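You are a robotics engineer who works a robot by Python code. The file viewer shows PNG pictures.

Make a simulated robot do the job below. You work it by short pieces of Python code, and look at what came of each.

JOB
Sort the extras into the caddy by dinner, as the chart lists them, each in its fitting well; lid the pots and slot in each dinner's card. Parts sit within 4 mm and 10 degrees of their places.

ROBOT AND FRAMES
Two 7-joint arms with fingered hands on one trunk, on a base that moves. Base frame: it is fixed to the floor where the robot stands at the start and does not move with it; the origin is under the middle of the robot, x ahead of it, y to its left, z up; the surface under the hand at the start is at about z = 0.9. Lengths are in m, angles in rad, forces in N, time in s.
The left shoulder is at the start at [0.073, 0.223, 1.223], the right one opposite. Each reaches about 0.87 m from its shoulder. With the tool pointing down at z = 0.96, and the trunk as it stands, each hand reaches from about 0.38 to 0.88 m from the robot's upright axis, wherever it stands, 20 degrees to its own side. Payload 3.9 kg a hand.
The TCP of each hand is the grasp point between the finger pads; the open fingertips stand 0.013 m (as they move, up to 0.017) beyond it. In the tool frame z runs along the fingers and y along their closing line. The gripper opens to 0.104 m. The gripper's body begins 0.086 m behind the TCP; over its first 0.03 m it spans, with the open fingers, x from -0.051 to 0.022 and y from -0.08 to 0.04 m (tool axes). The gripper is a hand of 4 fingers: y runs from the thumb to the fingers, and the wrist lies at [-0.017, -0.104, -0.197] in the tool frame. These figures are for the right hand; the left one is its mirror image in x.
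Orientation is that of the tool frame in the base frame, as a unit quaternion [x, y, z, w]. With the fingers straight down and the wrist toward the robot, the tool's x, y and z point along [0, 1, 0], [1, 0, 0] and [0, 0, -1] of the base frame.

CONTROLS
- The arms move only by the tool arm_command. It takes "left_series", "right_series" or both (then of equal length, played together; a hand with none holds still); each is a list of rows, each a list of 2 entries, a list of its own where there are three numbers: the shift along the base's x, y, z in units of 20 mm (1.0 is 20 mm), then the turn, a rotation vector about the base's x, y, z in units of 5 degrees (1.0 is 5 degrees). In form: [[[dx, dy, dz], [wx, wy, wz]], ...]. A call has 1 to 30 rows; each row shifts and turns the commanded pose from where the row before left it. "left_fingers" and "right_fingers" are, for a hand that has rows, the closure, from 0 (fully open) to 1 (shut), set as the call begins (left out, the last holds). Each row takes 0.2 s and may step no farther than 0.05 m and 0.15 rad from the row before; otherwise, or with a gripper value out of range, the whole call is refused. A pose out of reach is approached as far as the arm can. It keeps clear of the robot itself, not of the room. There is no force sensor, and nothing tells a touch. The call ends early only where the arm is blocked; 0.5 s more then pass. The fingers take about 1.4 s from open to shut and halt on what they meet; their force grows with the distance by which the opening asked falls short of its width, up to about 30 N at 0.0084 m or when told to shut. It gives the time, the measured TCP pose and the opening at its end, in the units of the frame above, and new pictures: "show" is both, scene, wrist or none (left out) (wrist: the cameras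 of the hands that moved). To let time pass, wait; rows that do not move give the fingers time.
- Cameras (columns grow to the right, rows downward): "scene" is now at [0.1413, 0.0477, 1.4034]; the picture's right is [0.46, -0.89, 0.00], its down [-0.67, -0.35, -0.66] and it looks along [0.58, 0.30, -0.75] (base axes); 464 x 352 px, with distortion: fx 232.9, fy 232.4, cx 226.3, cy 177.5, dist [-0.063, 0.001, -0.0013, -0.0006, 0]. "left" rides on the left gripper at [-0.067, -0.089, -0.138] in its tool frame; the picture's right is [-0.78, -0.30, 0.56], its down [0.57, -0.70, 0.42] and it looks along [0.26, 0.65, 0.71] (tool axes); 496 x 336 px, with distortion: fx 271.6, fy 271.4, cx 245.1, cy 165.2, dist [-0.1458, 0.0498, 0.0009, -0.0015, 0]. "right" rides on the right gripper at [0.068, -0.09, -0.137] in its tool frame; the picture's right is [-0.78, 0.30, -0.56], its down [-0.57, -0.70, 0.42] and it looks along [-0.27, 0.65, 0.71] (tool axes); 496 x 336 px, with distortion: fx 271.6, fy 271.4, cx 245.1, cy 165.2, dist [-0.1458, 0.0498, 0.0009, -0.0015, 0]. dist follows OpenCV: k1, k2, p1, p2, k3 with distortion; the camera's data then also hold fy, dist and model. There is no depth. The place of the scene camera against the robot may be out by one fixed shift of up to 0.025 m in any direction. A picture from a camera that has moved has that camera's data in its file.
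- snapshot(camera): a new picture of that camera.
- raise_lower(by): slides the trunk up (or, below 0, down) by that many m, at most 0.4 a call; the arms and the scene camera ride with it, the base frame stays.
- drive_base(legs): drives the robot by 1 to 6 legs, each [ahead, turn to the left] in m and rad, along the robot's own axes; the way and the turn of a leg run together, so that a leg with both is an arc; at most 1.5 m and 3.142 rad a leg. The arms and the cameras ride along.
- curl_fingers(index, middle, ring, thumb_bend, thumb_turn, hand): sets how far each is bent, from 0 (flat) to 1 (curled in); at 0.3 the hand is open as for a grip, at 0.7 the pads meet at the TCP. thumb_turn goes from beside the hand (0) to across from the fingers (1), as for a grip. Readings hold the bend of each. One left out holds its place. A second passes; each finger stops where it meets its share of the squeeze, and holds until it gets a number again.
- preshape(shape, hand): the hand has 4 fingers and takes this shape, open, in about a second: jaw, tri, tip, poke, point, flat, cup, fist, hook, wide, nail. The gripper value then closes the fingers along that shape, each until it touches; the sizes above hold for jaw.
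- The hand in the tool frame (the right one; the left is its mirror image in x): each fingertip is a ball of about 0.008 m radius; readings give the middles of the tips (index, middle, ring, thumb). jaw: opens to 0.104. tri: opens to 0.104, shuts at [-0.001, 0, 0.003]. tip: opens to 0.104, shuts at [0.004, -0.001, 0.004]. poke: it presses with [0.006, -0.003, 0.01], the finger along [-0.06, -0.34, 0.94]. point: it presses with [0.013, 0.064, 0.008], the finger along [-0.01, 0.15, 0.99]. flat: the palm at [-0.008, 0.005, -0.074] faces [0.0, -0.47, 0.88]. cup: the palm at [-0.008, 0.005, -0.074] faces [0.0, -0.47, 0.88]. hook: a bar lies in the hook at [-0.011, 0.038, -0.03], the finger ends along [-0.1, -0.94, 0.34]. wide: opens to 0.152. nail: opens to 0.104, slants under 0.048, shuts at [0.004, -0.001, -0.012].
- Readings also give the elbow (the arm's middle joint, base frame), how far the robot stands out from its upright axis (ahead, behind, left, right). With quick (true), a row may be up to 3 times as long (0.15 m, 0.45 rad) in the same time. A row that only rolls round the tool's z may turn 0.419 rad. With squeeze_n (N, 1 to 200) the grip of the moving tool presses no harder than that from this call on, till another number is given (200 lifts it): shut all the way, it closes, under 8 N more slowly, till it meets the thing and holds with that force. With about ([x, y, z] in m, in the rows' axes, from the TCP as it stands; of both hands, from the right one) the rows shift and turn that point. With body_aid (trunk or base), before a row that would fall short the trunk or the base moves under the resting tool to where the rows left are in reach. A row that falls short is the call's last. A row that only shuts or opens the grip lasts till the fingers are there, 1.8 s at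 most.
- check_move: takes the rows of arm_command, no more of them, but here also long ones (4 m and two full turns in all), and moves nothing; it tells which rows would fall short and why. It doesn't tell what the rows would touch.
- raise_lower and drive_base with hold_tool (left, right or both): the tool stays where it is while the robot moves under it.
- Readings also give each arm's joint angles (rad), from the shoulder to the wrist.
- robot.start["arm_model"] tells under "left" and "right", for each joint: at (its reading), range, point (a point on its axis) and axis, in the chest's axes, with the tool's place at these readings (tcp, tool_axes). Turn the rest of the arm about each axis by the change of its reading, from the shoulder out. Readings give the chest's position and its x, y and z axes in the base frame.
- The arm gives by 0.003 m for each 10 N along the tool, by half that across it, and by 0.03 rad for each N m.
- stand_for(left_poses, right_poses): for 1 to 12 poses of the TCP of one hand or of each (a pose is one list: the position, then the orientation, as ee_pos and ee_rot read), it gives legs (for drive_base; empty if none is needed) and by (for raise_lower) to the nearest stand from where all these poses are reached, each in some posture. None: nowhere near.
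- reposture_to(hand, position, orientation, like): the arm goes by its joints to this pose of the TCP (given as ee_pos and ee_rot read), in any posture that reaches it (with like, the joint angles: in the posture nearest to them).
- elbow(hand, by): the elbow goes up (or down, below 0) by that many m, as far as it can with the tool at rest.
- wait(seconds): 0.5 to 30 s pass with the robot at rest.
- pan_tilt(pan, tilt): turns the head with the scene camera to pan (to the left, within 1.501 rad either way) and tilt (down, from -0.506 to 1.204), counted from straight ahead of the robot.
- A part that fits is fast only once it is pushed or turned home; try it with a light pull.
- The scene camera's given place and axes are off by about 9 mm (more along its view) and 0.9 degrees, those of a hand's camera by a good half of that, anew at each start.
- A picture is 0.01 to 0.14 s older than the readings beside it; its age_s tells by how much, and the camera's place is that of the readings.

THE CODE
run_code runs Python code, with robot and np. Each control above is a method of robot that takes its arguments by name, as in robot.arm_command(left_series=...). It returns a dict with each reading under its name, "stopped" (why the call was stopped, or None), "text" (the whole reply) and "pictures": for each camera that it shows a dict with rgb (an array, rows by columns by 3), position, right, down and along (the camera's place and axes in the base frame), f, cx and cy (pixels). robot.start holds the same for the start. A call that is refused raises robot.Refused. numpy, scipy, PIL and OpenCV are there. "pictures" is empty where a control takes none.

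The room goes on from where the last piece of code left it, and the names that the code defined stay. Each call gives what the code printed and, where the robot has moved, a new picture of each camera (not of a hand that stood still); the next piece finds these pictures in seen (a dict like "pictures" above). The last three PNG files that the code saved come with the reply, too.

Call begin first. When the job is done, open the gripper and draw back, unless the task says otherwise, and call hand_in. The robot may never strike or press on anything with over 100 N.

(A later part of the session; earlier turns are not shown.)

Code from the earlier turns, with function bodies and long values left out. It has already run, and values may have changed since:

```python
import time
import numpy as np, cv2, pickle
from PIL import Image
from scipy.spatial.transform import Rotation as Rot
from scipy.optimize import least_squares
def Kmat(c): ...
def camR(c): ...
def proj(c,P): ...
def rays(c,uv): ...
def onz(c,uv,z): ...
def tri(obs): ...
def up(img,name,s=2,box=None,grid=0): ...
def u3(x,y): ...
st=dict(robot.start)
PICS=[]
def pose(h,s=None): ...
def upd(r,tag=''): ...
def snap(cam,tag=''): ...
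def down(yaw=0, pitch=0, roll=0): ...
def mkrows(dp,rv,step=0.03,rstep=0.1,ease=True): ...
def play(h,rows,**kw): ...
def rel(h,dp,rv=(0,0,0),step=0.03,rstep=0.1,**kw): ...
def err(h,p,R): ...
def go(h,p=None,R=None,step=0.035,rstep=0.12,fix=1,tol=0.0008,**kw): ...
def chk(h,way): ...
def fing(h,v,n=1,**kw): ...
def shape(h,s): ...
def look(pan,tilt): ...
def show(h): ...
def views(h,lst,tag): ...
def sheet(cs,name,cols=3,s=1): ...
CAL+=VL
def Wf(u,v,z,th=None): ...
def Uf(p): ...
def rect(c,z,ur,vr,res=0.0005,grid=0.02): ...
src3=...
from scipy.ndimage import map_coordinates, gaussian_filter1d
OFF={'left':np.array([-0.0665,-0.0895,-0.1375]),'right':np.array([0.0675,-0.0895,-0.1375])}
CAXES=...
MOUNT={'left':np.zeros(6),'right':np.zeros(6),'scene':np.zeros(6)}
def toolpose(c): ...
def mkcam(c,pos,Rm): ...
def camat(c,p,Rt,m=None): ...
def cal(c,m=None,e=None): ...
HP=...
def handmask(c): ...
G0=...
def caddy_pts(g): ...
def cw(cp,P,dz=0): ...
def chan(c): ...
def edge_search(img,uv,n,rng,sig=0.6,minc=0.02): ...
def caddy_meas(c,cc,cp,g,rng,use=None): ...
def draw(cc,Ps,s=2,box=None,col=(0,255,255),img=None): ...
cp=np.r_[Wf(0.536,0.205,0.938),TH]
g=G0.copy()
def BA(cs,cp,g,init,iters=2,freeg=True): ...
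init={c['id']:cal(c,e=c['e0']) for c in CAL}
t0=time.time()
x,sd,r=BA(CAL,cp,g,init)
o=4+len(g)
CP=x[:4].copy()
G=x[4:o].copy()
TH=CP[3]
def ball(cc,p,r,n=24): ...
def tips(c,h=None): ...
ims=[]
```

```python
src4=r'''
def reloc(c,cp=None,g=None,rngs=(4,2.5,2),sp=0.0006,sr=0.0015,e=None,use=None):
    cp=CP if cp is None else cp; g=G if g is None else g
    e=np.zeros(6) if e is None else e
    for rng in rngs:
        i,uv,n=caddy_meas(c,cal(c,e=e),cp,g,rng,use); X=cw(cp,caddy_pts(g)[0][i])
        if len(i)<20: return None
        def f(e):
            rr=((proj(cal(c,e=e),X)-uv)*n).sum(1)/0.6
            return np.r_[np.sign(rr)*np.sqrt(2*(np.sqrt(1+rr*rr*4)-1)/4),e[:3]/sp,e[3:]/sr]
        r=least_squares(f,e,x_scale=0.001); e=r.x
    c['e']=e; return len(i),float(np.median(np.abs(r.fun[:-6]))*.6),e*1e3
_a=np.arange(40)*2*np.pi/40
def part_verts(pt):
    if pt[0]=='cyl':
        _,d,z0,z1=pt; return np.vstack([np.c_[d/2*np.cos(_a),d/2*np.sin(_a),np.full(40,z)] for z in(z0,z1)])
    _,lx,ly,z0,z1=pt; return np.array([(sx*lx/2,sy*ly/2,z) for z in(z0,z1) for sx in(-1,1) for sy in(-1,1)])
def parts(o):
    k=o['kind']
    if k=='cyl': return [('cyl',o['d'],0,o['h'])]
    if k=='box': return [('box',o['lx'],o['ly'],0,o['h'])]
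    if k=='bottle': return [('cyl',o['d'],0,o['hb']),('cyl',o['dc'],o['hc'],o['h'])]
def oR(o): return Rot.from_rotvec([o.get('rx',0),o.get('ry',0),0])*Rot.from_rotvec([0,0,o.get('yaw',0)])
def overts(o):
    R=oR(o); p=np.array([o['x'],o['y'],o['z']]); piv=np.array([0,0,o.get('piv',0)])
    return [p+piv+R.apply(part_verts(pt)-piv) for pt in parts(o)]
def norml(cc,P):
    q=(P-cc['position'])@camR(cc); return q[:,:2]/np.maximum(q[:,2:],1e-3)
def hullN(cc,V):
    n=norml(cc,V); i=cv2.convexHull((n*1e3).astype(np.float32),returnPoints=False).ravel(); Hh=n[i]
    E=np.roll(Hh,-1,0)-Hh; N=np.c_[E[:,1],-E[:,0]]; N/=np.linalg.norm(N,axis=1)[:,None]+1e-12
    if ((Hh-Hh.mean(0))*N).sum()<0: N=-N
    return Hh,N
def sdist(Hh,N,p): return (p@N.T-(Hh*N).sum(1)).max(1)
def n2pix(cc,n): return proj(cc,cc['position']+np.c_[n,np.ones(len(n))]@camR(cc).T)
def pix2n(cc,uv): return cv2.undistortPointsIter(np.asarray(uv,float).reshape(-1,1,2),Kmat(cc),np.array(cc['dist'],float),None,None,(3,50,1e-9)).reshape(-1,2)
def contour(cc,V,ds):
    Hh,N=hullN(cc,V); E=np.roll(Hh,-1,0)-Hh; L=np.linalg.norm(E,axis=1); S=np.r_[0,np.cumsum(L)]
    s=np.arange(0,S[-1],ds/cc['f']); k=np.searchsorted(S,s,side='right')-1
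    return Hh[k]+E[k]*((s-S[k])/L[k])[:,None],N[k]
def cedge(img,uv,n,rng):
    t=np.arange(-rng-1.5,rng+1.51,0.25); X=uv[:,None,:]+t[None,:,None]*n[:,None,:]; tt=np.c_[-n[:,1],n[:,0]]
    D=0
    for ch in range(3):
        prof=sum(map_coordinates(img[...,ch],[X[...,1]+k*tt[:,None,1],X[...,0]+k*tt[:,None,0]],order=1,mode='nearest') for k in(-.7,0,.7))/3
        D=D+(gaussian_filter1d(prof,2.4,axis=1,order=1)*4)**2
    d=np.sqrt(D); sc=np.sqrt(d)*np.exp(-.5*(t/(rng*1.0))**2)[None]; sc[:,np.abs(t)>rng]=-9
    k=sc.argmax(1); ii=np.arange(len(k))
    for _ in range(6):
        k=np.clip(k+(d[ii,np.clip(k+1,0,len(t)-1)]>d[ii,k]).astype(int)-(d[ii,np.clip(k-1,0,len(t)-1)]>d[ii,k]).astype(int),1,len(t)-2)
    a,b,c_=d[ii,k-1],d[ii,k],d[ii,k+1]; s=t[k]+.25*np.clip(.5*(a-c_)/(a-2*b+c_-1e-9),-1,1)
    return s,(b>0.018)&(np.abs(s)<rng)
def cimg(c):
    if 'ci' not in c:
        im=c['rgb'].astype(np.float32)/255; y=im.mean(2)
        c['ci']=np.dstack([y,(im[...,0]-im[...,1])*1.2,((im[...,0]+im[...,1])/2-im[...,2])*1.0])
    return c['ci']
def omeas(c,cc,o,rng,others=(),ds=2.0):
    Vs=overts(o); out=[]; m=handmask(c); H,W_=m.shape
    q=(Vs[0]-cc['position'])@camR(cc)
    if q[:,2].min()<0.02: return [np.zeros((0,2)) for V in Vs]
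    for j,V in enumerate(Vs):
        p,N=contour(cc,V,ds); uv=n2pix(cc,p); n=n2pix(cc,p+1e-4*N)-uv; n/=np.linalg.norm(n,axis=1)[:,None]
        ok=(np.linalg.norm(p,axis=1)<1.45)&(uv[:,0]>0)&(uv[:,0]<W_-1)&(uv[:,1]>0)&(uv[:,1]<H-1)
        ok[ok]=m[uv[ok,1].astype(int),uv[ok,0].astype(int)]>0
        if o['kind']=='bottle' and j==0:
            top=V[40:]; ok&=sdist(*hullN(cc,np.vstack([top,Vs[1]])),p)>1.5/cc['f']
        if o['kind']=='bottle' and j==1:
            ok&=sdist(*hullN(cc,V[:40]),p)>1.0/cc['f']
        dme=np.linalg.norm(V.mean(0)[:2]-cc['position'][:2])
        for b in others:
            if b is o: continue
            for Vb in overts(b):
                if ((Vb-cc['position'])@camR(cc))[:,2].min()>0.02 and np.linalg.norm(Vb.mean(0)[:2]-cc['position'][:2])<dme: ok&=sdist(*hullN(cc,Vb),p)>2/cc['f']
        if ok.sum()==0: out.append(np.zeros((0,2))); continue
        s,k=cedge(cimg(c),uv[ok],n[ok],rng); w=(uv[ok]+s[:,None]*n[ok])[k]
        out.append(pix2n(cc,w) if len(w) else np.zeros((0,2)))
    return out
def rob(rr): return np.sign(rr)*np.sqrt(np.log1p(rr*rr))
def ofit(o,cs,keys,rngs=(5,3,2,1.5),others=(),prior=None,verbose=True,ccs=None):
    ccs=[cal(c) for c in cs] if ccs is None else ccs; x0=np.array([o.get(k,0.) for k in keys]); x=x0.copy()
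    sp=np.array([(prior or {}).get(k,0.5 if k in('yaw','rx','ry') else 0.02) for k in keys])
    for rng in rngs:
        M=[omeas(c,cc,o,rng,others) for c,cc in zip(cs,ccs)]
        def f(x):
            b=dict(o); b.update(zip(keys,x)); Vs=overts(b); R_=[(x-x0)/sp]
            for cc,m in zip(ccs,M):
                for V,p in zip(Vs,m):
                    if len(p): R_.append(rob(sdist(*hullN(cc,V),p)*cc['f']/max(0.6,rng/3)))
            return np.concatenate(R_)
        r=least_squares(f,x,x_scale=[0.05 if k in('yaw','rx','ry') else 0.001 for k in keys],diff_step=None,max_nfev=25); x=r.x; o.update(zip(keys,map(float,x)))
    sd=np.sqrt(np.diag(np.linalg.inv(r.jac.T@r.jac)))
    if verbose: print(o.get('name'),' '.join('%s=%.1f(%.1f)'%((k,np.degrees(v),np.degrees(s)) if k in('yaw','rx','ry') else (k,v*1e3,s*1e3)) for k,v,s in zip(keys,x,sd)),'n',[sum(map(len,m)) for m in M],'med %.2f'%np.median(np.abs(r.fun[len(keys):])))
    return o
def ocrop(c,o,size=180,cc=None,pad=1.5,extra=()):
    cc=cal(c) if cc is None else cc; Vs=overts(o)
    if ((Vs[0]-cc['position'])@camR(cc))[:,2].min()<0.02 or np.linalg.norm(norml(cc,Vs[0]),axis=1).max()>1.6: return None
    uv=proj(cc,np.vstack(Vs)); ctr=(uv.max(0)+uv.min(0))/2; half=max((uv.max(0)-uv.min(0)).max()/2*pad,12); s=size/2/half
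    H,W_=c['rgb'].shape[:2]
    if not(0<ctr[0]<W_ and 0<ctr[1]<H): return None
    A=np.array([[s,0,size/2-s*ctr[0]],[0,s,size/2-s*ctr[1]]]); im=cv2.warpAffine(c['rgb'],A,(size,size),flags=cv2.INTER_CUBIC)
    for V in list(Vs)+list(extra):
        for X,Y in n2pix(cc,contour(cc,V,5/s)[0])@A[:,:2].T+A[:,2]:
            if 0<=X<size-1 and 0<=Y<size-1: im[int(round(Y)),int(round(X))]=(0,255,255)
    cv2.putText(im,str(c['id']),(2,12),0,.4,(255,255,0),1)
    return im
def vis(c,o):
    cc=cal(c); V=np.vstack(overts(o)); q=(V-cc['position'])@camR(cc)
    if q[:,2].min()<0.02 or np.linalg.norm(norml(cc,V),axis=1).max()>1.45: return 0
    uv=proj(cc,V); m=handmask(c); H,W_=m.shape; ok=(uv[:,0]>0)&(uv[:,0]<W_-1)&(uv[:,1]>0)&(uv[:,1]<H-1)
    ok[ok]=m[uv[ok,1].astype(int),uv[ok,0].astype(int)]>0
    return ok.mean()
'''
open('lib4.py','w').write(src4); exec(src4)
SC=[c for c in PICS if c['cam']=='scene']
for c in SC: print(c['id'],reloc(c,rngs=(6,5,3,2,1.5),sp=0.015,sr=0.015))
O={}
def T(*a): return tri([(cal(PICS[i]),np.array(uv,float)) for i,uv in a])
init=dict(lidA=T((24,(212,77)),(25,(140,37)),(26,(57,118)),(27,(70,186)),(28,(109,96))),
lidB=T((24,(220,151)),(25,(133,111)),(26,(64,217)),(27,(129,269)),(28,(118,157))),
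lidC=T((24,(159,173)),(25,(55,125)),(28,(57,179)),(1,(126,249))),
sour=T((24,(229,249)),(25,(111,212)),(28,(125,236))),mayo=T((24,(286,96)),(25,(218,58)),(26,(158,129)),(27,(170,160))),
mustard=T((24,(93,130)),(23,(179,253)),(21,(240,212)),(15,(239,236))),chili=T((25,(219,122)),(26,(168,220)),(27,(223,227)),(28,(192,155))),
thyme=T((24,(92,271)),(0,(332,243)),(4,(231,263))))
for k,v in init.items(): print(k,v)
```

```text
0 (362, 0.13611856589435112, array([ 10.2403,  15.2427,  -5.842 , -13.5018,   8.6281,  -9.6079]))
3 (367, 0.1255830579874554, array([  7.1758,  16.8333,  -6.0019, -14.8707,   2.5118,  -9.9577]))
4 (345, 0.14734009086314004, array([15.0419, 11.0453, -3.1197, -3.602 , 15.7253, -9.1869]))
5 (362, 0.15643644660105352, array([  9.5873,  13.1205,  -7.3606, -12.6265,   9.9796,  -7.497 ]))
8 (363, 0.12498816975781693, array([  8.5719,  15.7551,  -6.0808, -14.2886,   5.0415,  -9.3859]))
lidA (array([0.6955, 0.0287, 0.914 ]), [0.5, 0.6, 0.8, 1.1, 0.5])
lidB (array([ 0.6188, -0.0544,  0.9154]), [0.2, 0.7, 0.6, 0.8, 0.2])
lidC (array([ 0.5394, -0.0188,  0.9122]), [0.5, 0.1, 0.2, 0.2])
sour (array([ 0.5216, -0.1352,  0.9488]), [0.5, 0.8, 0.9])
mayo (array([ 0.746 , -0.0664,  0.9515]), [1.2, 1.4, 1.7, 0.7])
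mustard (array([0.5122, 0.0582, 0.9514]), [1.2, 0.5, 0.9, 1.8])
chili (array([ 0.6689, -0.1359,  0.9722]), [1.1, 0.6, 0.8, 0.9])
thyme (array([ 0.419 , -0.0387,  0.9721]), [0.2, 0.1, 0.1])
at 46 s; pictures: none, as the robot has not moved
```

```python
ms=np.array([np.r_[camR(c).T@c['e'][:3],camR(c).T@c['e'][3:]] for c in SC]); print(ms*1e3)
MOUNT['scene']=ms.mean(0)
for c in SC: c.pop('e'); print(reloc(c,sp=0.003,sr=0.003))
for i in (1,2,6,7,24): print(i,reloc(PICS[i]))
ZM=0.903
for k,(p,_) in init.items():
    if k.startswith('lid'): O[k]=dict(name=k,kind='cyl',x=p[0],y=p[1],z=ZM,d=0.048,h=0.011)
    elif k=='chili': O[k]=dict(name=k,kind='box',x=p[0],y=p[1],z=ZM,lx=0.016,ly=0.048,h=0.069,yaw=np.radians(50))
    elif k=='thyme': O[k]=dict(name=k,kind='cyl',x=p[0],y=p[1],z=ZM,d=0.022,h=0.069)
    else: O[k]=dict(name=k,kind='cyl',x=p[0],y=p[1],z=ZM,d=0.045,h=0.047)
RV=[PICS[i] for i in (1,7,15,21,23,24,25,26,27,28,0,4,5)]
ims=[]
for k,ob in O.items():
    cs=[c for c in RV if vis(c,ob)>0.5]
    keys=['x','y','z','h']+(['d'] if ob['kind']=='cyl' else ['lx','ly','yaw'])
    ofit(ob,cs,keys,others=O.values())
    r_=[ocrop(c,ob,150) for c in cs if c['cam']!='scene'][:4]+[ocrop(PICS[4],ob,150)]
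    r_=[i for i in r_ if i is not None]; ims+=r_+[np.zeros((150,150,3),np.uint8)]*(5-len(r_))
sheet(ims,'a.png',10)
```

```text
[[ -8.7679  -8.3309  15.0018 -13.8997  12.3212   2.0104]
 [ -3.9649  -5.1237  18.1357 -13.5524  11.9546   0.1574]
 [-12.4998  -6.5318  12.6126 -15.2854  10.3525   1.9604]
 [ -9.6857  -9.5058  11.5789 -13.2764  11.192    3.7019]
 [ -5.6577  -7.1488  16.6001 -13.4399  11.6369   1.2755]]
(364, 0.13636516325123801, array([ 0.6667,  0.846 ,  0.4535, -0.248 , -0.0519, -0.4633]))
(371, 0.13179671935813783, array([ 4.0868, -0.4261, -2.9404, -1.8509, -0.9993, -0.1988]))
(345, 0.14742466316153596, array([-1.3975,  4.2153,  0.5592,  1.6077,  1.5435,  1.1683]))
(368, 0.15881327654379102, array([ 0.4862,  1.468 ,  3.3149,  1.581 , -0.6926, -1.1552]))
(366, 0.13575175962415584, array([ 2.3224, -0.3157, -0.9147, -1.0536, -0.5364, -0.4369]))
1 (36, 0.28063063663022314, array([ 0.5984,  0.2286,  0.1924,  0.5818, -1.0778, -0.5575]))
2 (326, 0.20524794574006203, array([ 0.3178,  0.4439,  0.3631, -0.0214, -0.6697,  0.8932]))
6 (42, 0.1246251549646951, array([-0.1727, -0.0988,  0.2116, -0.3026, -0.0905, -0.4373]))
7 (337, 0.2283579575795318, array([ 0.7348,  0.6216,  0.116 , -0.4683, -0.9154,  1.3746]))
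24 (49, 0.3759468097289714, array([ 0.0574,  0.4109,  0.2084,  0.4314,  0.038 , -0.0577]))
lidA x=695.9(0.0) y=28.6(0.0) z=915.6(0.0) h=0.0(0.0) d=50.8(0.0) n [43, 52, 61, 82, 82, 50, 25, 23, 27] med 0.37
lidB x=619.6(0.0) y=-54.5(0.0) z=915.7(0.0) h=0.0(0.0) d=51.0(0.0) n [47, 57, 68, 93, 80, 55, 29, 25, 29] med 0.43
lidC x=539.4(0.0) y=-19.2(0.0) z=915.9(0.0) h=0.0(0.2) d=50.9(0.0) n [57, 68, 85, 72, 31, 29, 31] med 0.35
sour x=522.4(0.1) y=-135.2(0.1) z=904.5(0.6) h=47.3(0.7) d=43.9(0.1) n [40, 48, 79, 69, 45, 36, 44] med 0.48
mayo x=746.6(0.2) y=-67.6(0.1) z=909.4(0.4) h=41.2(0.4) d=46.1(0.2) n [43, 59, 66, 71, 68, 53, 35, 26, 40] med 0.44
mustard x=513.0(0.1) y=58.1(0.0) z=910.5(0.3) h=43.8(0.3) d=46.3(0.1) n [67, 46, 57, 80, 89, 86, 39, 39, 43] med 0.22
chili x=669.6(0.1) y=-135.7(0.1) z=907.2(0.4) h=66.3(0.5) lx=15.4(0.1) ly=49.2(0.2) yaw=52.3(0.2) n [52, 76, 80, 78, 63, 44, 34, 50] med 0.34
thyme x=418.3(0.1) y=-38.3(0.1) z=910.1(0.8) h=63.2(1.1) d=21.3(0.2) n [52, 34, 30, 33] med 0.37
at 46 s; pictures: a.png
```

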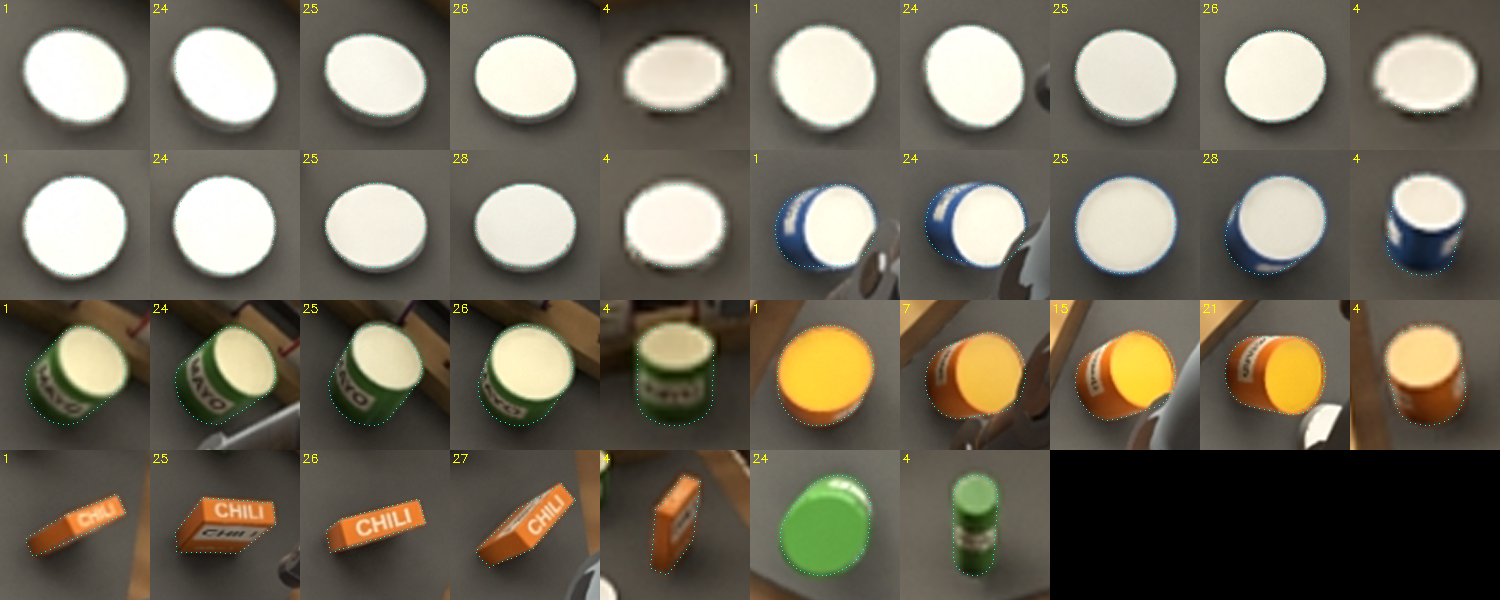

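```python
TAB={}
for sh in('tri','jaw','tip','nail'):
    shape('right',sh); TAB[sh]=[]
    for v in (0,0.25,0.5,0.65,0.8,0.92):
        fing('right',v); TAB[sh].append((v,st['right_width'],np.array(st['right_fingertips'])))
        print(sh,v,st['right_width'],(np.array(st['right_fingertips'])*1e3).round(0).astype(int).tolist(),st['right_bend'])
shape('right','tri'); fing('right',0.5)
a=snap('right'); b=look(-0.15,0.75)
sheet([a,b],'a.png',2,1.5)
```

```text
tri 0 0.1038 [[12, 60, 3], [-10, 61, 4], [-30, -6, -54], [-1, -59, 1]] [0.3, 0.3, 0.95, 0.3, 0.98]
tri 0.25 0.0786 [[10, 47, 4], [-11, 46, 4], [-30, -6, -54], [0, -47, 4]] [0.4, 0.4, 0.95, 0.4, 0.99]
tri 0.5 0.0517 [[10, 34, 4], [-10, 34, 4], [-30, -7, -54], [0, -35, 3]] [0.5, 0.5, 0.95, 0.5, 1.0]
tri 0.65 0.0354 [[9, 26, 4], [-11, 26, 4], [-30, -7, -54], [0, -27, 3]] [0.56, 0.56, 0.95, 0.57, 1.0]
tri 0.8 0.0205 [[8, 18, 3], [-11, 16, 3], [-30, -6, -56], [0, -15, 2]] [0.64, 0.64, 0.96, 0.63, 1.0]
tri 0.92 0.0066 [[8, 12, 5], [-12, 12, 4], [-30, -7, -54], [0, -12, 3]] [0.66, 0.67, 0.95, 0.67, 1.0]
jaw 0 0.097 [[12, 59, 3], [-11, 60, 4], [-35, 60, 1], [1, -61, 1]] [0.3, 0.3, 0.3, 0.36, 0.98]
jaw 0.25 0.0774 [[11, 46, 4], [-11, 47, 4], [-33, 47, 1], [0, -47, 3]] [0.4, 0.4, 0.4, 0.4, 0.99]
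jaw 0.5 0.0519 [[10, 34, 4], [-10, 34, 4], [-32, 34, 1], [0, -34, 3]] [0.5, 0.5, 0.5, 0.51, 1.0]
jaw 0.65 0.0346 [[9, 25, 4], [-10, 26, 4], [-32, 27, 1], [0, -27, 4]] [0.56, 0.56, 0.55, 0.57, 1.0]
jaw 0.8 0.0222 [[8, 16, 3], [-11, 19, 3], [-31, 18, 1], [0, -15, 2]] [0.65, 0.62, 0.62, 0.62, 1.0]
jaw 0.92 0.0082 [[8, 11, 3], [-11, 12, 3], [-31, 13, 1], [0, -12, 3]] [0.67, 0.66, 0.66, 0.66, 1.0]
tip 0 0.0948 [[12, 54, 3], [-11, -3, -45], [-29, -7, -54], [0, -60, 1]] [0.33, 0.93, 0.95, 0.35, 0.97]
tip 0.25 0.0779 [[11, 45, 5], [-11, -2, -46], [-30, -7, -54], [0, -48, 3]] [0.41, 0.93, 0.95, 0.41, 0.99]
tip 0.5 0.0519 [[10, 32, 5], [-11, -2, -46], [-30, -7, -54], [0, -34, 3]] [0.5, 0.93, 0.95, 0.5, 1.0]
tip 0.65 0.0331 [[8, 24, 5], [-11, -4, -46], [-30, -7, -54], [0, -27, 3]] [0.57, 0.93, 0.95, 0.57, 1.0]
tip 0.8 0.0208 [[8, 18, 4], [-11, -3, -45], [-30, -7, -54], [0, -19, 4]] [0.62, 0.93, 0.95, 0.62, 1.0]
tip 0.92 0.0075 [[8, 11, 4], [-11, -2, -46], [-30, -7, -54], [0, -13, 2]] [0.67, 0.93, 0.95, 0.67, 1.0]
nail 0 0.0922 [[12, 58, 4], [-11, -2, -46], [-30, -7, -54], [0, -60, 2]] [0.32, 0.93, 0.95, 0.35, 0.98]
nail 0.25 0.0766 [[10, 45, 4], [-11, -4, -47], [-30, -7, -54], [0, -46, 2]] [0.42, 0.93, 0.95, 0.41, 0.99]
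nail 0.5 0.0525 [[10, 31, -9], [-10, -4, -46], [-30, -7, -54], [2, -32, -10]] [0.6, 0.93, 0.95, 0.4, 1.0]
nail 0.65 0.036 [[9, 24, -12], [-10, -4, -46], [-30, -7, -54], [1, -27, -14]] [0.68, 0.93, 0.95, 0.47, 1.0]
nail 0.8 0.0218 [[9, 17, -12], [-11, -3, -45], [-30, -7, -54], [0, -20, -13]] [0.72, 0.93, 0.95, 0.5, 1.0]
nail 0.92 0.0082 [[8, 9, -13], [-11, -4, -48], [-30, -7, -54], [0, -11, -14]] [0.75, 0.93, 0.95, 0.5, 1.0]
at 80 s; pictures: scene, right, a.png
```

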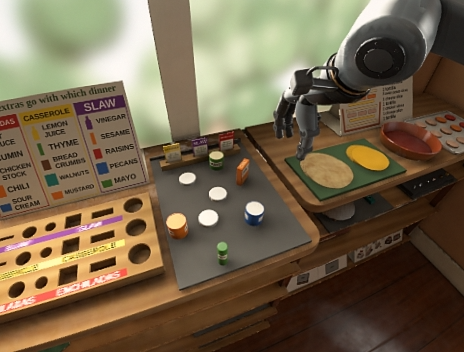

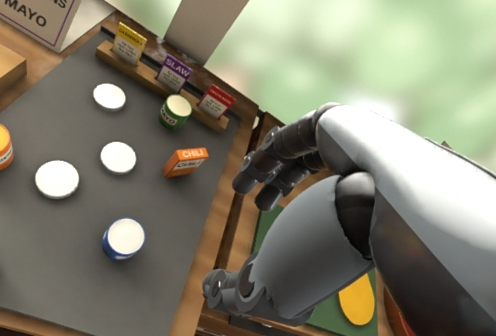

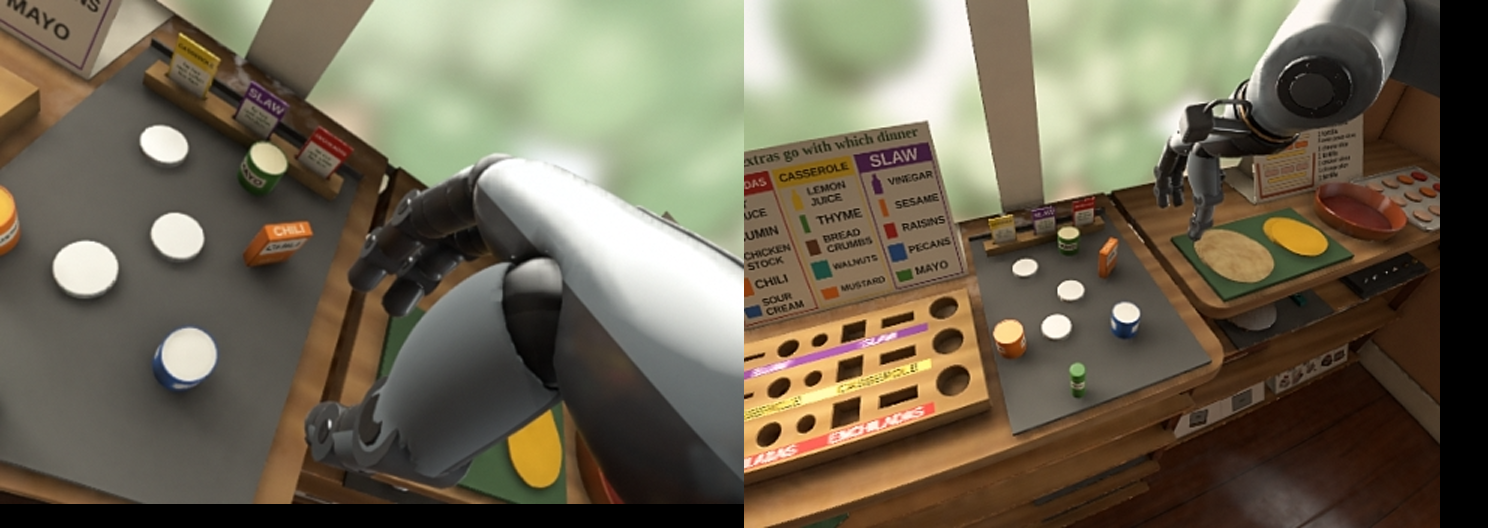

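```python
src5=r'''
CMD={}; NC={}
def sync(h):
    p,R=pose(h); CMD[h]=[p,R]; NC[h]=1
def track(h):
    p,R=pose(h); d=p-CMD[h][0]; w=(R*CMD[h][1].inv()).as_rotvec()
    if np.linalg.norm(d)>0.005 or np.linalg.norm(w)>0.03:
        print('  off cmd',h,d*1e3,np.degrees(w).round(1)); return False
    NC[h]+=1; k=max(1/NC[h],0.12); CMD[h]=[CMD[h][0]+k*d,Rot.from_rotvec(k*w)*CMD[h][1]]; return True
class Halt(Exception): pass
def mv(h,p=None,R=None,step=0.03,rstep=0.11,contact=False,check=True,**kw):
    p0,R0=CMD[h]; p=p0 if p is None else np.array(p,float); R=R0 if R is None else R
    rows=mkrows(p-p0,(R*R0.inv()).as_rotvec(),step,rstep)
    if check and (np.linalg.norm(p-p0)>0.015 or (R*R0.inv()).magnitude()>0.05) and len(rows)<=30:
        t=robot.check_move(**{h+'_series':rows})['text']
        if not t.startswith('every'): raise Halt(t)
    r=play(h,rows,**kw); CMD[h]=[p,R]
    if r.get('stopped'): print(r['text'][:400]); sync(h); raise Halt('stopped')
    if not contact:
        if not track(h): sync(h)
    return (pose(h)[0]-p)*1e3
def dmv(h,d,**kw): return mv(h,CMD[h][0]+np.array(d,float),**kw)
def width(h,w,**kw): return fing(h,float(np.clip(1-w/0.104,0,1)),**kw)
ROW={'ench':-1,'cass':0,'slaw':1}; COL={'slot':1,'bottle':2,'jar':3,'carton':4,'box':5,'pot':6}
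def well(r,c): return cw(CP,[ROW[r]*G[0],G[COL[c]]])[0]
def tipstr(h): return (np.array(st[h+'_fingertips'])*1e3).round(0).astype(int).tolist()
'''
open('lib5.py','w').write(src5); exec(src5)
sync('left');sync('right')
ims=[]
for i,r_,c_ in((33,'ench','carton'),(20,'ench','carton'),(19,'ench','pot'),(15,'ench','pot'),(34,'ench','bottle'),(31,'ench','jar'),(20,'ench','box'),(37,'ench','slot')):
    c=PICS[i]; cc=cal(c); w=well(r_,c_); uv=proj(cc,w)[0].astype(int); box=(max(uv[0]-37,0),max(uv[1]-37,0),uv[0]+37,uv[1]+37)
    sz={'carton':('box',G[11],G[11]),'box':('box',G[13],G[12]),'slot':('box',G[8],G[7]),'pot':('cyl',G[14]),'bottle':('cyl',G[9]),'jar':('cyl',G[10])}[c_]
    if sz[0]=='cyl': P=np.c_[np.cos(_a),np.sin(_a)]*sz[1]/2
    else:
        t=np.linspace(-.5,.5,9); P=np.vstack([np.c_[t,t*0+s] for s in(-.5,.5)]+[np.c_[t*0+s,t] for s in(-.5,.5)])*sz[1:]
    im=up((255*(c['rgb']/255.)**0.6).astype(np.uint8),None,5,box)
    for dz,col in((0,(0,255,0)),(-0.024,(255,0,0)),(-0.030,(0,255,255))): im=draw(cc,cw(np.r_[w,CP[3]],P,dz),5,box,col,im)
    ims.append(im)
sheet(ims,'a.png',4)
```

```text
at 80 s; pictures: a.png
```

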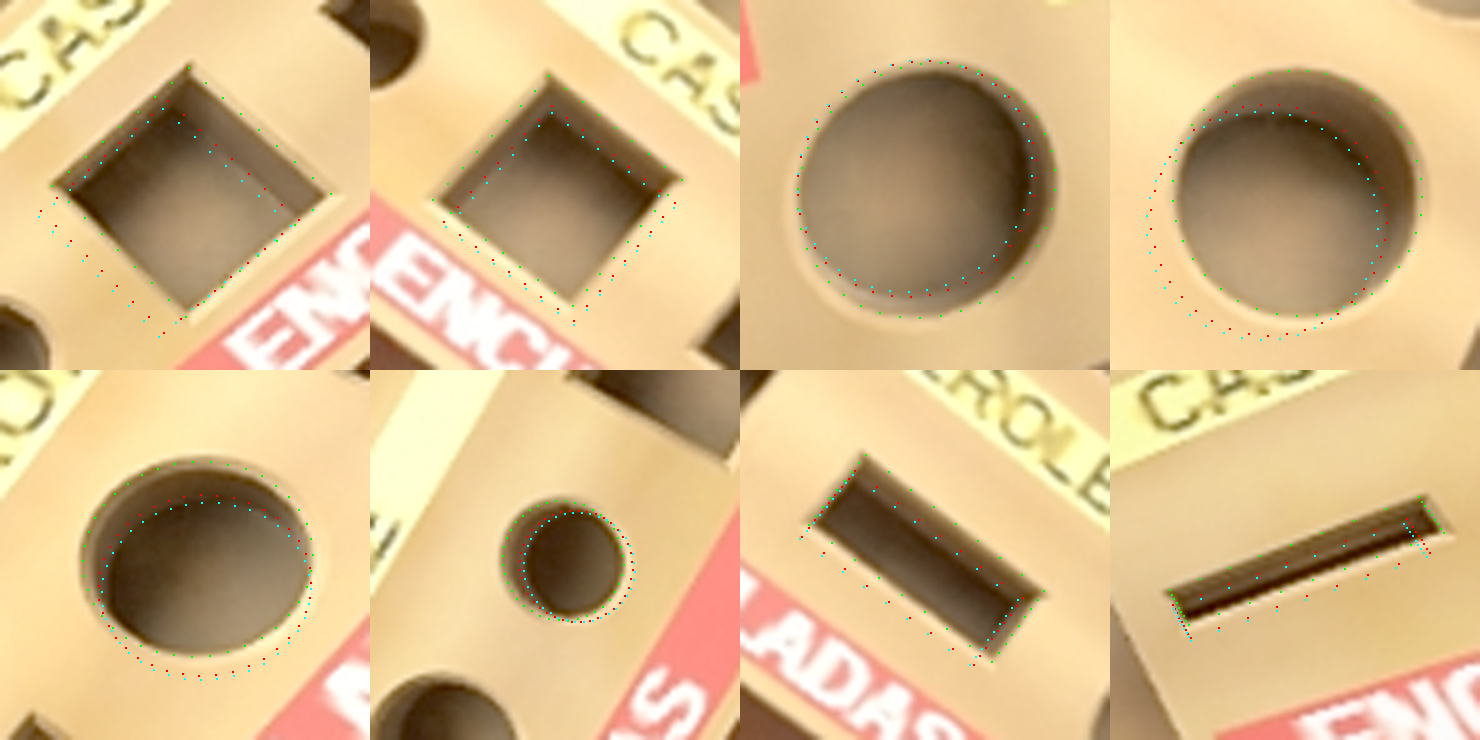

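```python
def ortho(cs,cp,ur,vr,res,dz=0):
    us=np.arange(ur[1],ur[0],-res); vs=np.arange(vr[1],vr[0],-res); V_,U_=np.meshgrid(vs,us); P=cw(cp,np.c_[U_.ravel(),V_.ravel()],dz)
    acc=0;wt=0
    for c in cs:
        cc=cal(c); q=(P-cc['position'])@camR(cc); uv=proj(cc,P); uv[(q[:,2]<0.02)|(np.hypot(q[:,0],q[:,1])>1.5*q[:,2])]=-99
        uv=uv.reshape(len(us),len(vs),2).astype(np.float32)
        im=cv2.remap(c['rgb'].astype(np.float32),uv[...,0],uv[...,1],cv2.INTER_CUBIC); m=cv2.remap(handmask(c).astype(np.float32),uv[...,0],uv[...,1],cv2.INTER_LINEAR)
        w=m/np.linalg.norm(q,axis=1).reshape(m.shape)**4; acc=acc+im*w[...,None]; wt=wt+w
    return np.clip(acc/(wt[...,None]+1e-9),0,255),us,vs
im,us,vs=ortho(CAL,CP,(-0.125,0.115),(-0.2,0.21),0.0003)
o_=im.astype(np.uint8).copy(); P,_,_=caddy_pts(G)
for u,v in P: o_[int(round((us[0]-u)/0.0003)),int(round((vs[0]-v)/0.0003))]=(0,255,255)
Image.fromarray(o_).save('a.png')
import matplotlib; matplotlib.use('Agg'); import matplotlib.pyplot as plt
fig,ax=plt.subplots(2,6,figsize=(15,5)); gr=im[...,:2].mean(2)
for j,(nm,hu,hv) in enumerate((('slot',G[8],G[7]),('bottle',G[9],G[9]),('jar',G[10],G[10]),('carton',G[11],G[11]),('box',G[13],G[12]),('pot',G[14],G[14]))):
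    for r_ in(-1,0,1):
        t=np.arange(-0.006,0.006,0.0002); u0=r_*G[0]; v0=G[COL[nm]]
        for s,col in((1,'r'),(-1,'b')):
            ax[0,j].plot(t*1e3,map_coordinates(gr,[(us[0]-(u0+s*(hu/2+t)))/0.0003,t*0+(vs[0]-v0)/0.0003],order=1),col)
            ax[1,j].plot(t*1e3,map_coordinates(gr,[t*0+(us[0]-u0)/0.0003,(vs[0]-(v0+s*(hv/2+t)))/0.0003],order=1),col)
    ax[0,j].set_title(nm+' u (red far)'); ax[1,j].set_title('v (red left)'); ax[0,j].grid(); ax[1,j].grid()
plt.tight_layout(); plt.savefig('b.png')
```

```text
Traceback (most recent call last):
  File "code16", line 14, in <module>
    import matplotlib; matplotlib.use('Agg'); import matplotlib.pyplot as plt
    ^^^^^^^^^^^^^^^^^
ModuleNotFoundError: No module named 'matplotlib'
at 80 s; pictures: a.png
```

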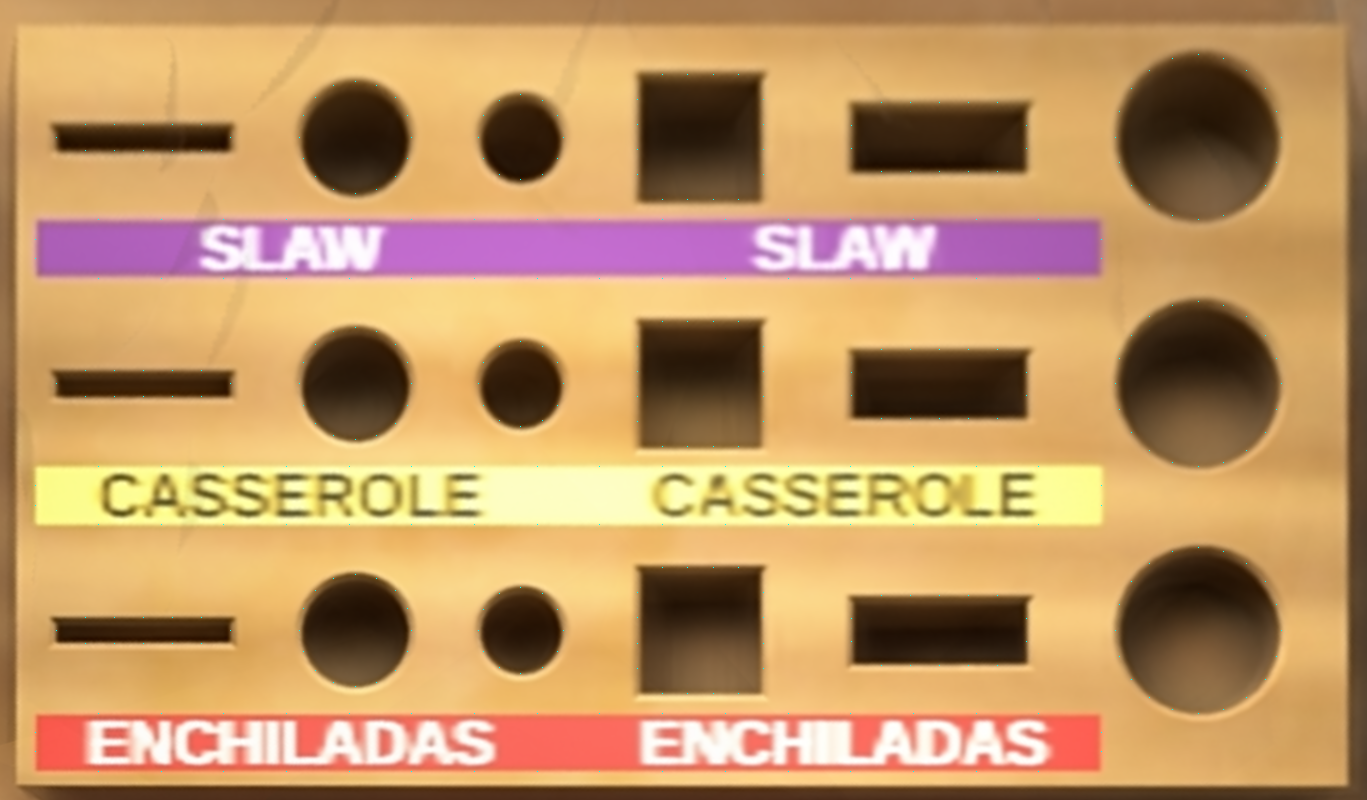

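```python
def well(r,c): return cw(CP,[ROW[r]*G[0]-0.0008,G[COL[c]]],0.001)[0]
up(PICS[26],'a.png',4,(20,0,280,175),20); up(PICS[27],'b.png',4,(0,55,260,205),20)
```

```text
at 80 s; pictures: a.png, b.png
```

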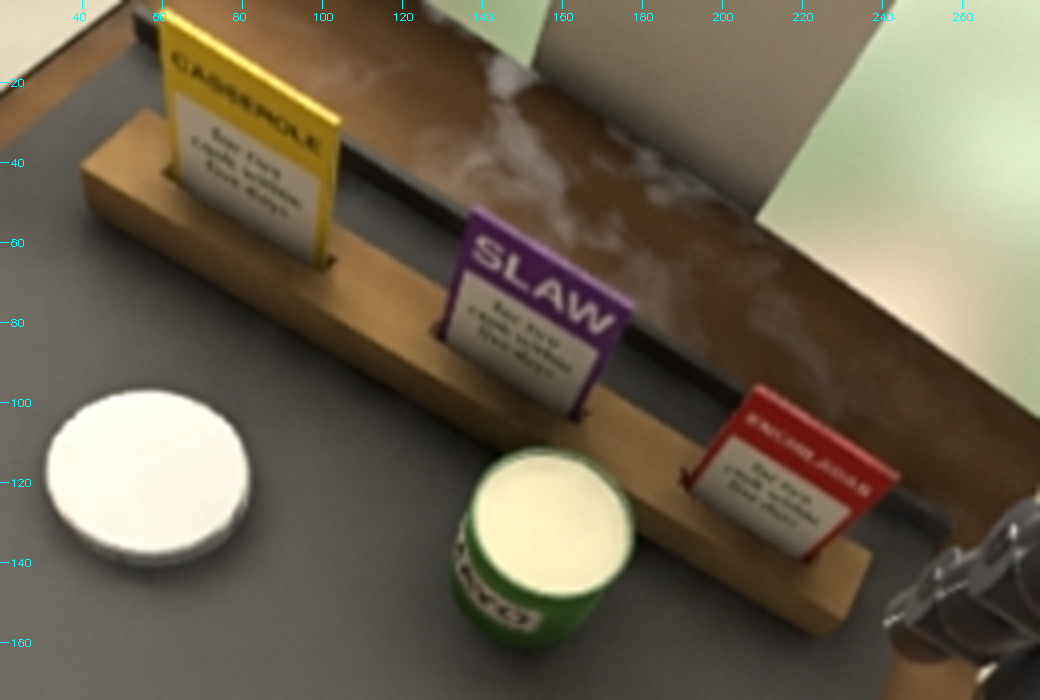

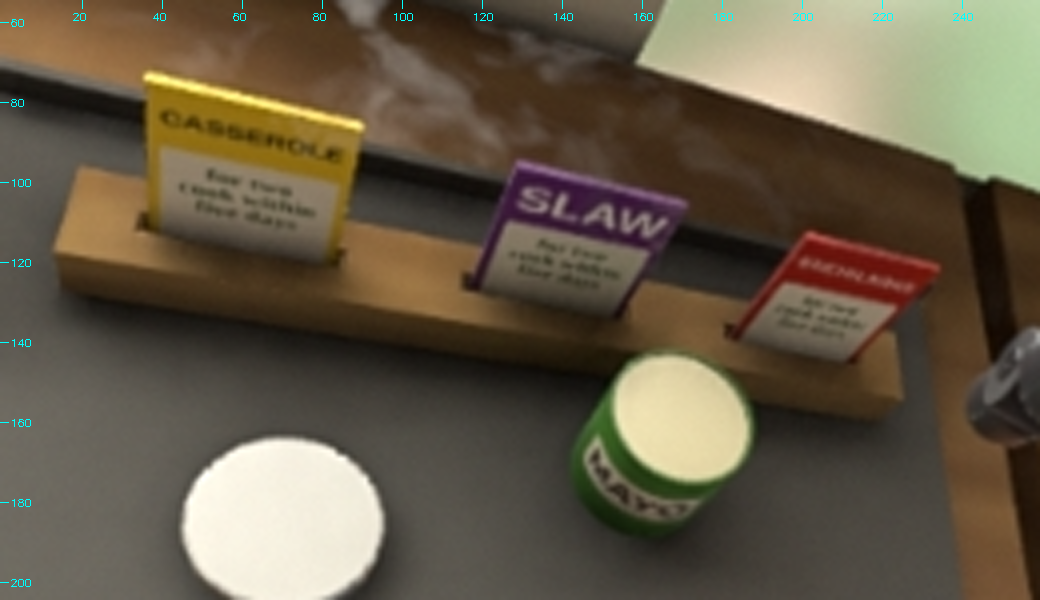

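```python
def q4(x,y,box,s=4): return ((x+.5)/s-.5+box[0],(y+.5)/s-.5+box[1])
b26=(20,0);b27=(0,55)
pts=dict(cL=((162,8),(146,76)),cR=((340,123),(363,126)),sL=((473,209),(518,163)),sR=((633,306),(688,203)),eL=((757,386),(808,234)),eR=((898,477),(939,267)),rackFL=((83,166),(55,251)),rackBL=((146,112),(79,169)),rackFLbot=((94,214),(64,293)),rackFR=((843,617),(903,398)),cbase=((178,180),(152,232)))
for k,(a,b) in pts.items():
    p,e=T((26,q4(*a,b26)),(27,q4(*b,b27))); print(k,p,Uf(p),e)
for k,ob in O.items(): print(k,Uf([ob['x'],ob['y'],0]))
D=np.degrees(TH)
for nm,r_ in(('mayo','slaw'),('mustard','cass'),('sour','ench')):
    ob=O[nm]; w=well(r_,'pot')
    for yw in(D-40,D-20,D,D+20):
        t=chk('right',[((ob['x'],ob['y'],1.03),down(yw)),((ob['x'],ob['y'],0.94),down(yw)),((ob['x'],ob['y'],1.03),down(yw)),((w[0],w[1],1.03),down(D)),((w[0],w[1],0.945),down(D))])['text']
        print(nm,round(yw),t.split('\n')[0][:200])
show('right')
```

```text
cL [0.7682 0.0918 0.9878] [ 0.7707 -0.0677  0.9878] [0.1, 0.1]
cR [0.7789 0.0429 0.9867] [ 0.7711 -0.1177  0.9867] [0.6, 0.6]
sL [0.7859 0.0028 0.9877] [ 0.7697 -0.1584  0.9877] [0.8, 0.8]
sR [ 0.7954 -0.0459  0.9893] [ 0.769  -0.208   0.9893] [0.5, 0.4]
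eL [ 0.8048 -0.0858  0.9875] [ 0.7701 -0.249   0.9875] [0.4, 0.4]
eR [ 0.8147 -0.1344  0.9878] [ 0.7699 -0.2986  0.9878] [0.4, 0.3]
rackFL [0.7508 0.1089 0.9229] [ 0.7572 -0.0474  0.9229] [0.3, 0.4]
rackBL [0.7793 0.115  0.9222] [ 0.7863 -0.0473  0.9222] [0.5, 0.6]
rackFLbot [0.7509 0.1083 0.9012] [ 0.7572 -0.048   0.9012] [0.4, 0.4]
rackFR [ 0.8028 -0.1564  0.927 ] [ 0.7537 -0.3177  0.927 ] [0.0, 0.0]
cbase [0.7679 0.0911 0.9219] [ 0.7702 -0.0683  0.9219] [0.0, 0.0]
lidA [ 0.687  -0.1147  0.    ]
lidB [ 0.5952 -0.1804  0.    ]
lidC [ 0.524  -0.1293  0.    ]
sour [ 0.4836 -0.2395  0.    ]
mayo [ 0.7169 -0.2193  0.    ]
mustard [ 0.514  -0.0483  0.    ]
chili [ 0.6276 -0.2702  0.    ]
thyme [ 0.4016 -0.1233  0.    ]
mayo -28 every row is in reach
mayo -8 every row is in reach
mayo 12 every row is in reach
mayo 32 right hand would fall short: row 1, 2, 3, 4 (row 1: joint 7 at its end (1 is at the shoulder); short by 0.061 m and 0.105 rad; another posture of the arm reaches the last pose; with body_aid the robot
mustard -28 every row is in reach
mustard -8 every row is in reach
mustard 12 every row is in reach
mustard 32 every row is in reach
sour -28 every row is in reach
sour -8 every row is in reach
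sour 12 every row is in reach
sour 32 every row is in reach
right [ 0.501  -0.1803  1.1599] [ 0.677  0.736 -0.001  0.002] w 0.0513 q [1.396, 1.595, -0.977, 2.063, -1.644, 1.279, -2.351] elb [0.1944, -0.4803, 1.3134]
at 80 s; pictures: scene
```

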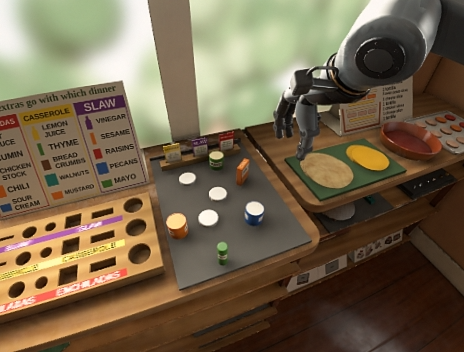

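```python
width('right',0.06)
print(chk('right',[((0.45,-0.05,1.25),down(-90))])['text'])
mv('right',(0.45,-0.05,1.25),down(-90)); show('right')
c=look(-0.25,0.25); cc=cal(c); p,R=CMD['right']
gridp=np.array([p+R.apply([0,y,z]) for y in np.arange(-0.14,0.081,0.02) for z in np.arange(-0.2,0.021,0.02)])
uv=proj(cc,gridp); box=(int(uv[:,0].min())-15,max(0,int(uv[:,1].min())-15),int(uv[:,0].max())+15,int(uv[:,1].max())+15)
im=draw(cc,gridp,4,box); im=draw(cc,np.vstack([ball(cc,t,0.008) for t in tips(c,'right')]),4,box,(255,0,0),im); Image.fromarray(im).save('a.png'); print(tipstr('right'))
```

```text
every row is in reach
right fingertips at the last pose, as now bent (base frame): [[0.459, -0.089, 1.247], [0.438, -0.089, 1.247], [0.419, -0.044, 1.305], [0.449, -0.013, 1.248]]
right [ 0.4496 -0.0524  1.2512] [1.    0.003 0.002 0.002] w 0.0587 q [2.431, 0.745, -1.901, 1.468, -1.049, 2.014, -0.686] elb [0.2682, -0.2472, 1.4721]
[[10, 38, 4], [-11, 37, 4], [-30, -7, -53], [0, -38, 3]]
at 86 s; pictures: scene, right, a.png
```

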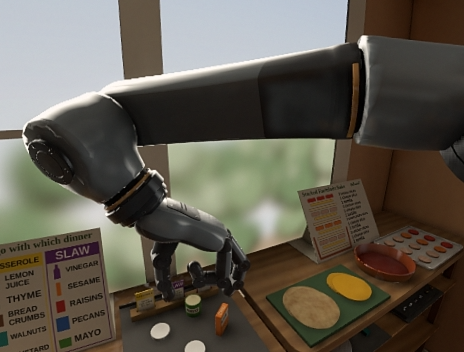

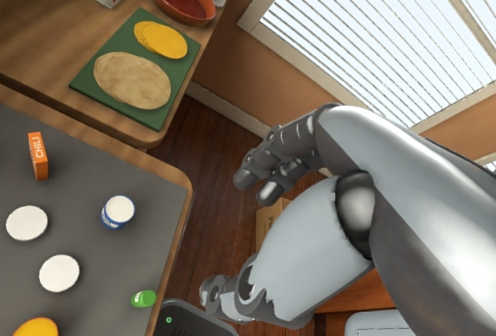

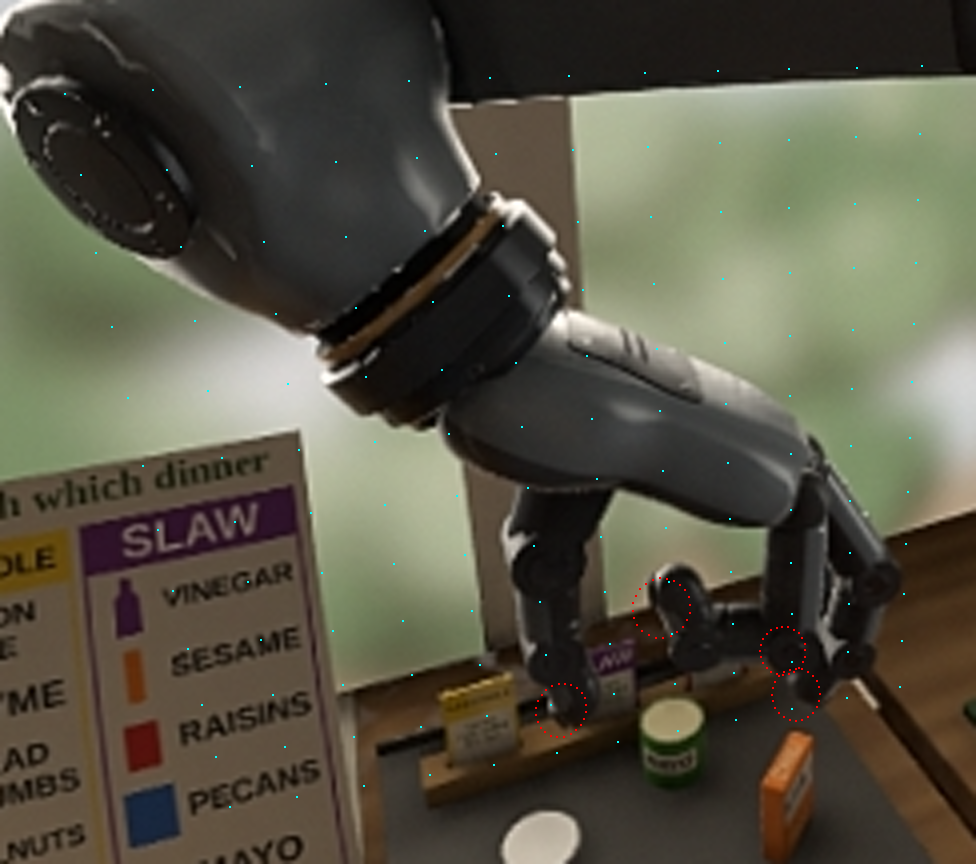

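```python
ZM=0.902
ob=O['sour']; width('right',0.072)
mv('right',(0.47,-0.15,1.12),down(D)); 
mv('right',(ob['x'],ob['y']-0.04,1.02),down(D,-10)); a=snap('right')
mv('right',(ob['x'],ob['y'],0.99),down(D)); b=snap('right'); show('right')
ob.update(z=ZM,h=0.05,d=0.046); ofit(ob,[a,PICS[24],PICS[25],PICS[28]],['x','y','h','d'])
sheet([draw(cal(c),np.vstack(overts(ob)),1.5) for c in(a,b)],'a.png',2)
```

```text
right [ 0.5214 -0.1341  0.9882] [ 0.6281  0.7781  0.     -0.004 ] w 0.0713 q [2.0, 1.278, -2.103, 2.025, -1.894, 0.658, -2.012] elb [0.2631, -0.4082, 1.3725]
sour x=522.5(0.1) y=-135.4(0.1) h=47.5(0.5) d=44.3(0.1) n [96, 49, 79, 65] med 0.47
at 93 s; pictures: scene, right, a.png
```

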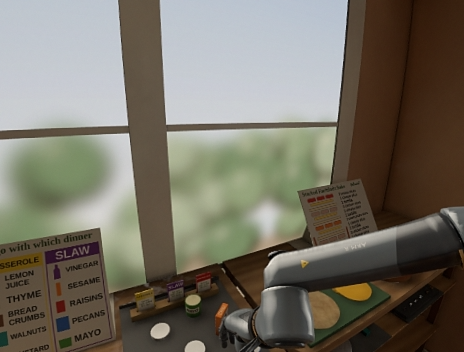

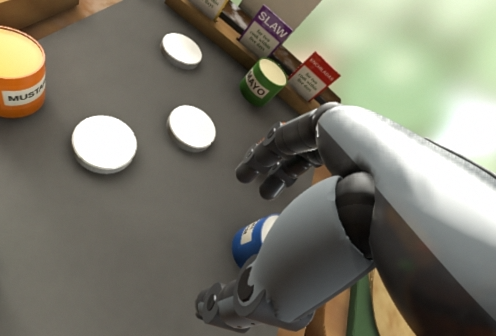

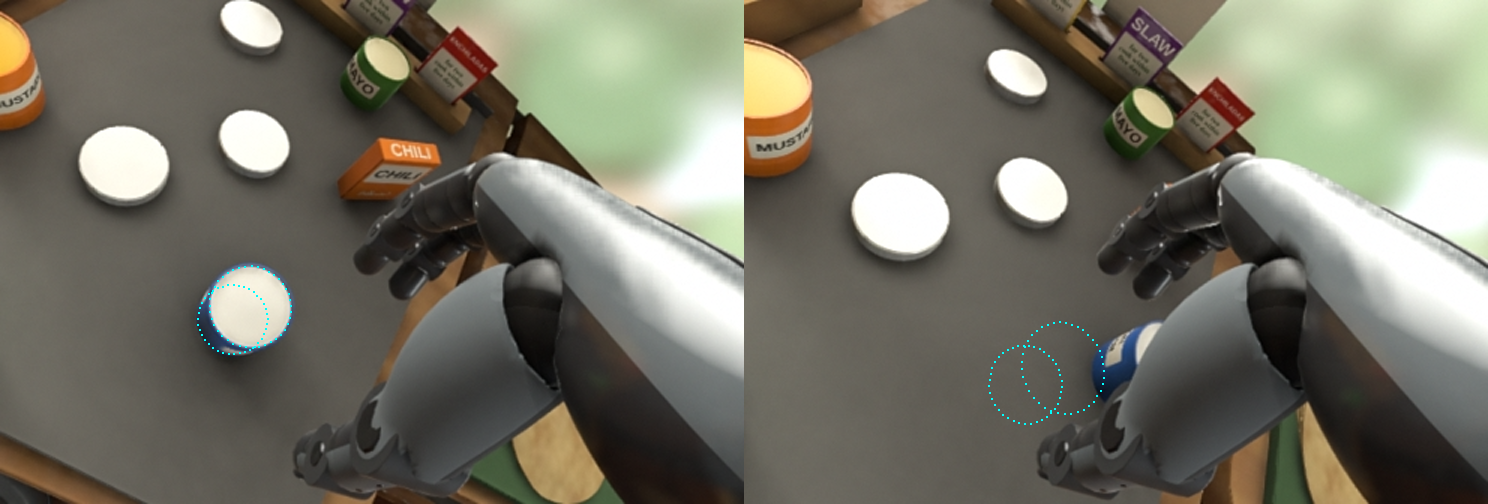

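```python
print(a['id'],b['id'],b['position'],b['age_s'],b['st']['right_ee_pos'],toolpose(b)[0],a['position'],toolpose(a)[0],CMD['right'][0])
c=snap('right'); print(c['position'],c['age_s'])
sheet([draw(cal(k),np.vstack([np.vstack(overts(q)) for q in O.values()]),1.5) for k in(b,c)],'a.png',2)
s=look(-0.15,0.85); Image.fromarray(draw(cal(s),np.vstack([np.vstack(overts(q)) for q in O.values()]+[tips(s,'right')]),2.5)).save('b.png')
```

```text
41 42 [ 0.4204 -0.0887  1.1273] 0.02 [0.5214, -0.1341, 0.9882] [ 0.5217 -0.1348  0.9887] [ 0.4444 -0.123   1.1696] [ 0.5214 -0.1757  1.019 ] [ 0.5222 -0.135   0.9896]
[ 0.4201 -0.089   1.1274] 0.03
at 95 s; pictures: scene, a.png, b.png
```

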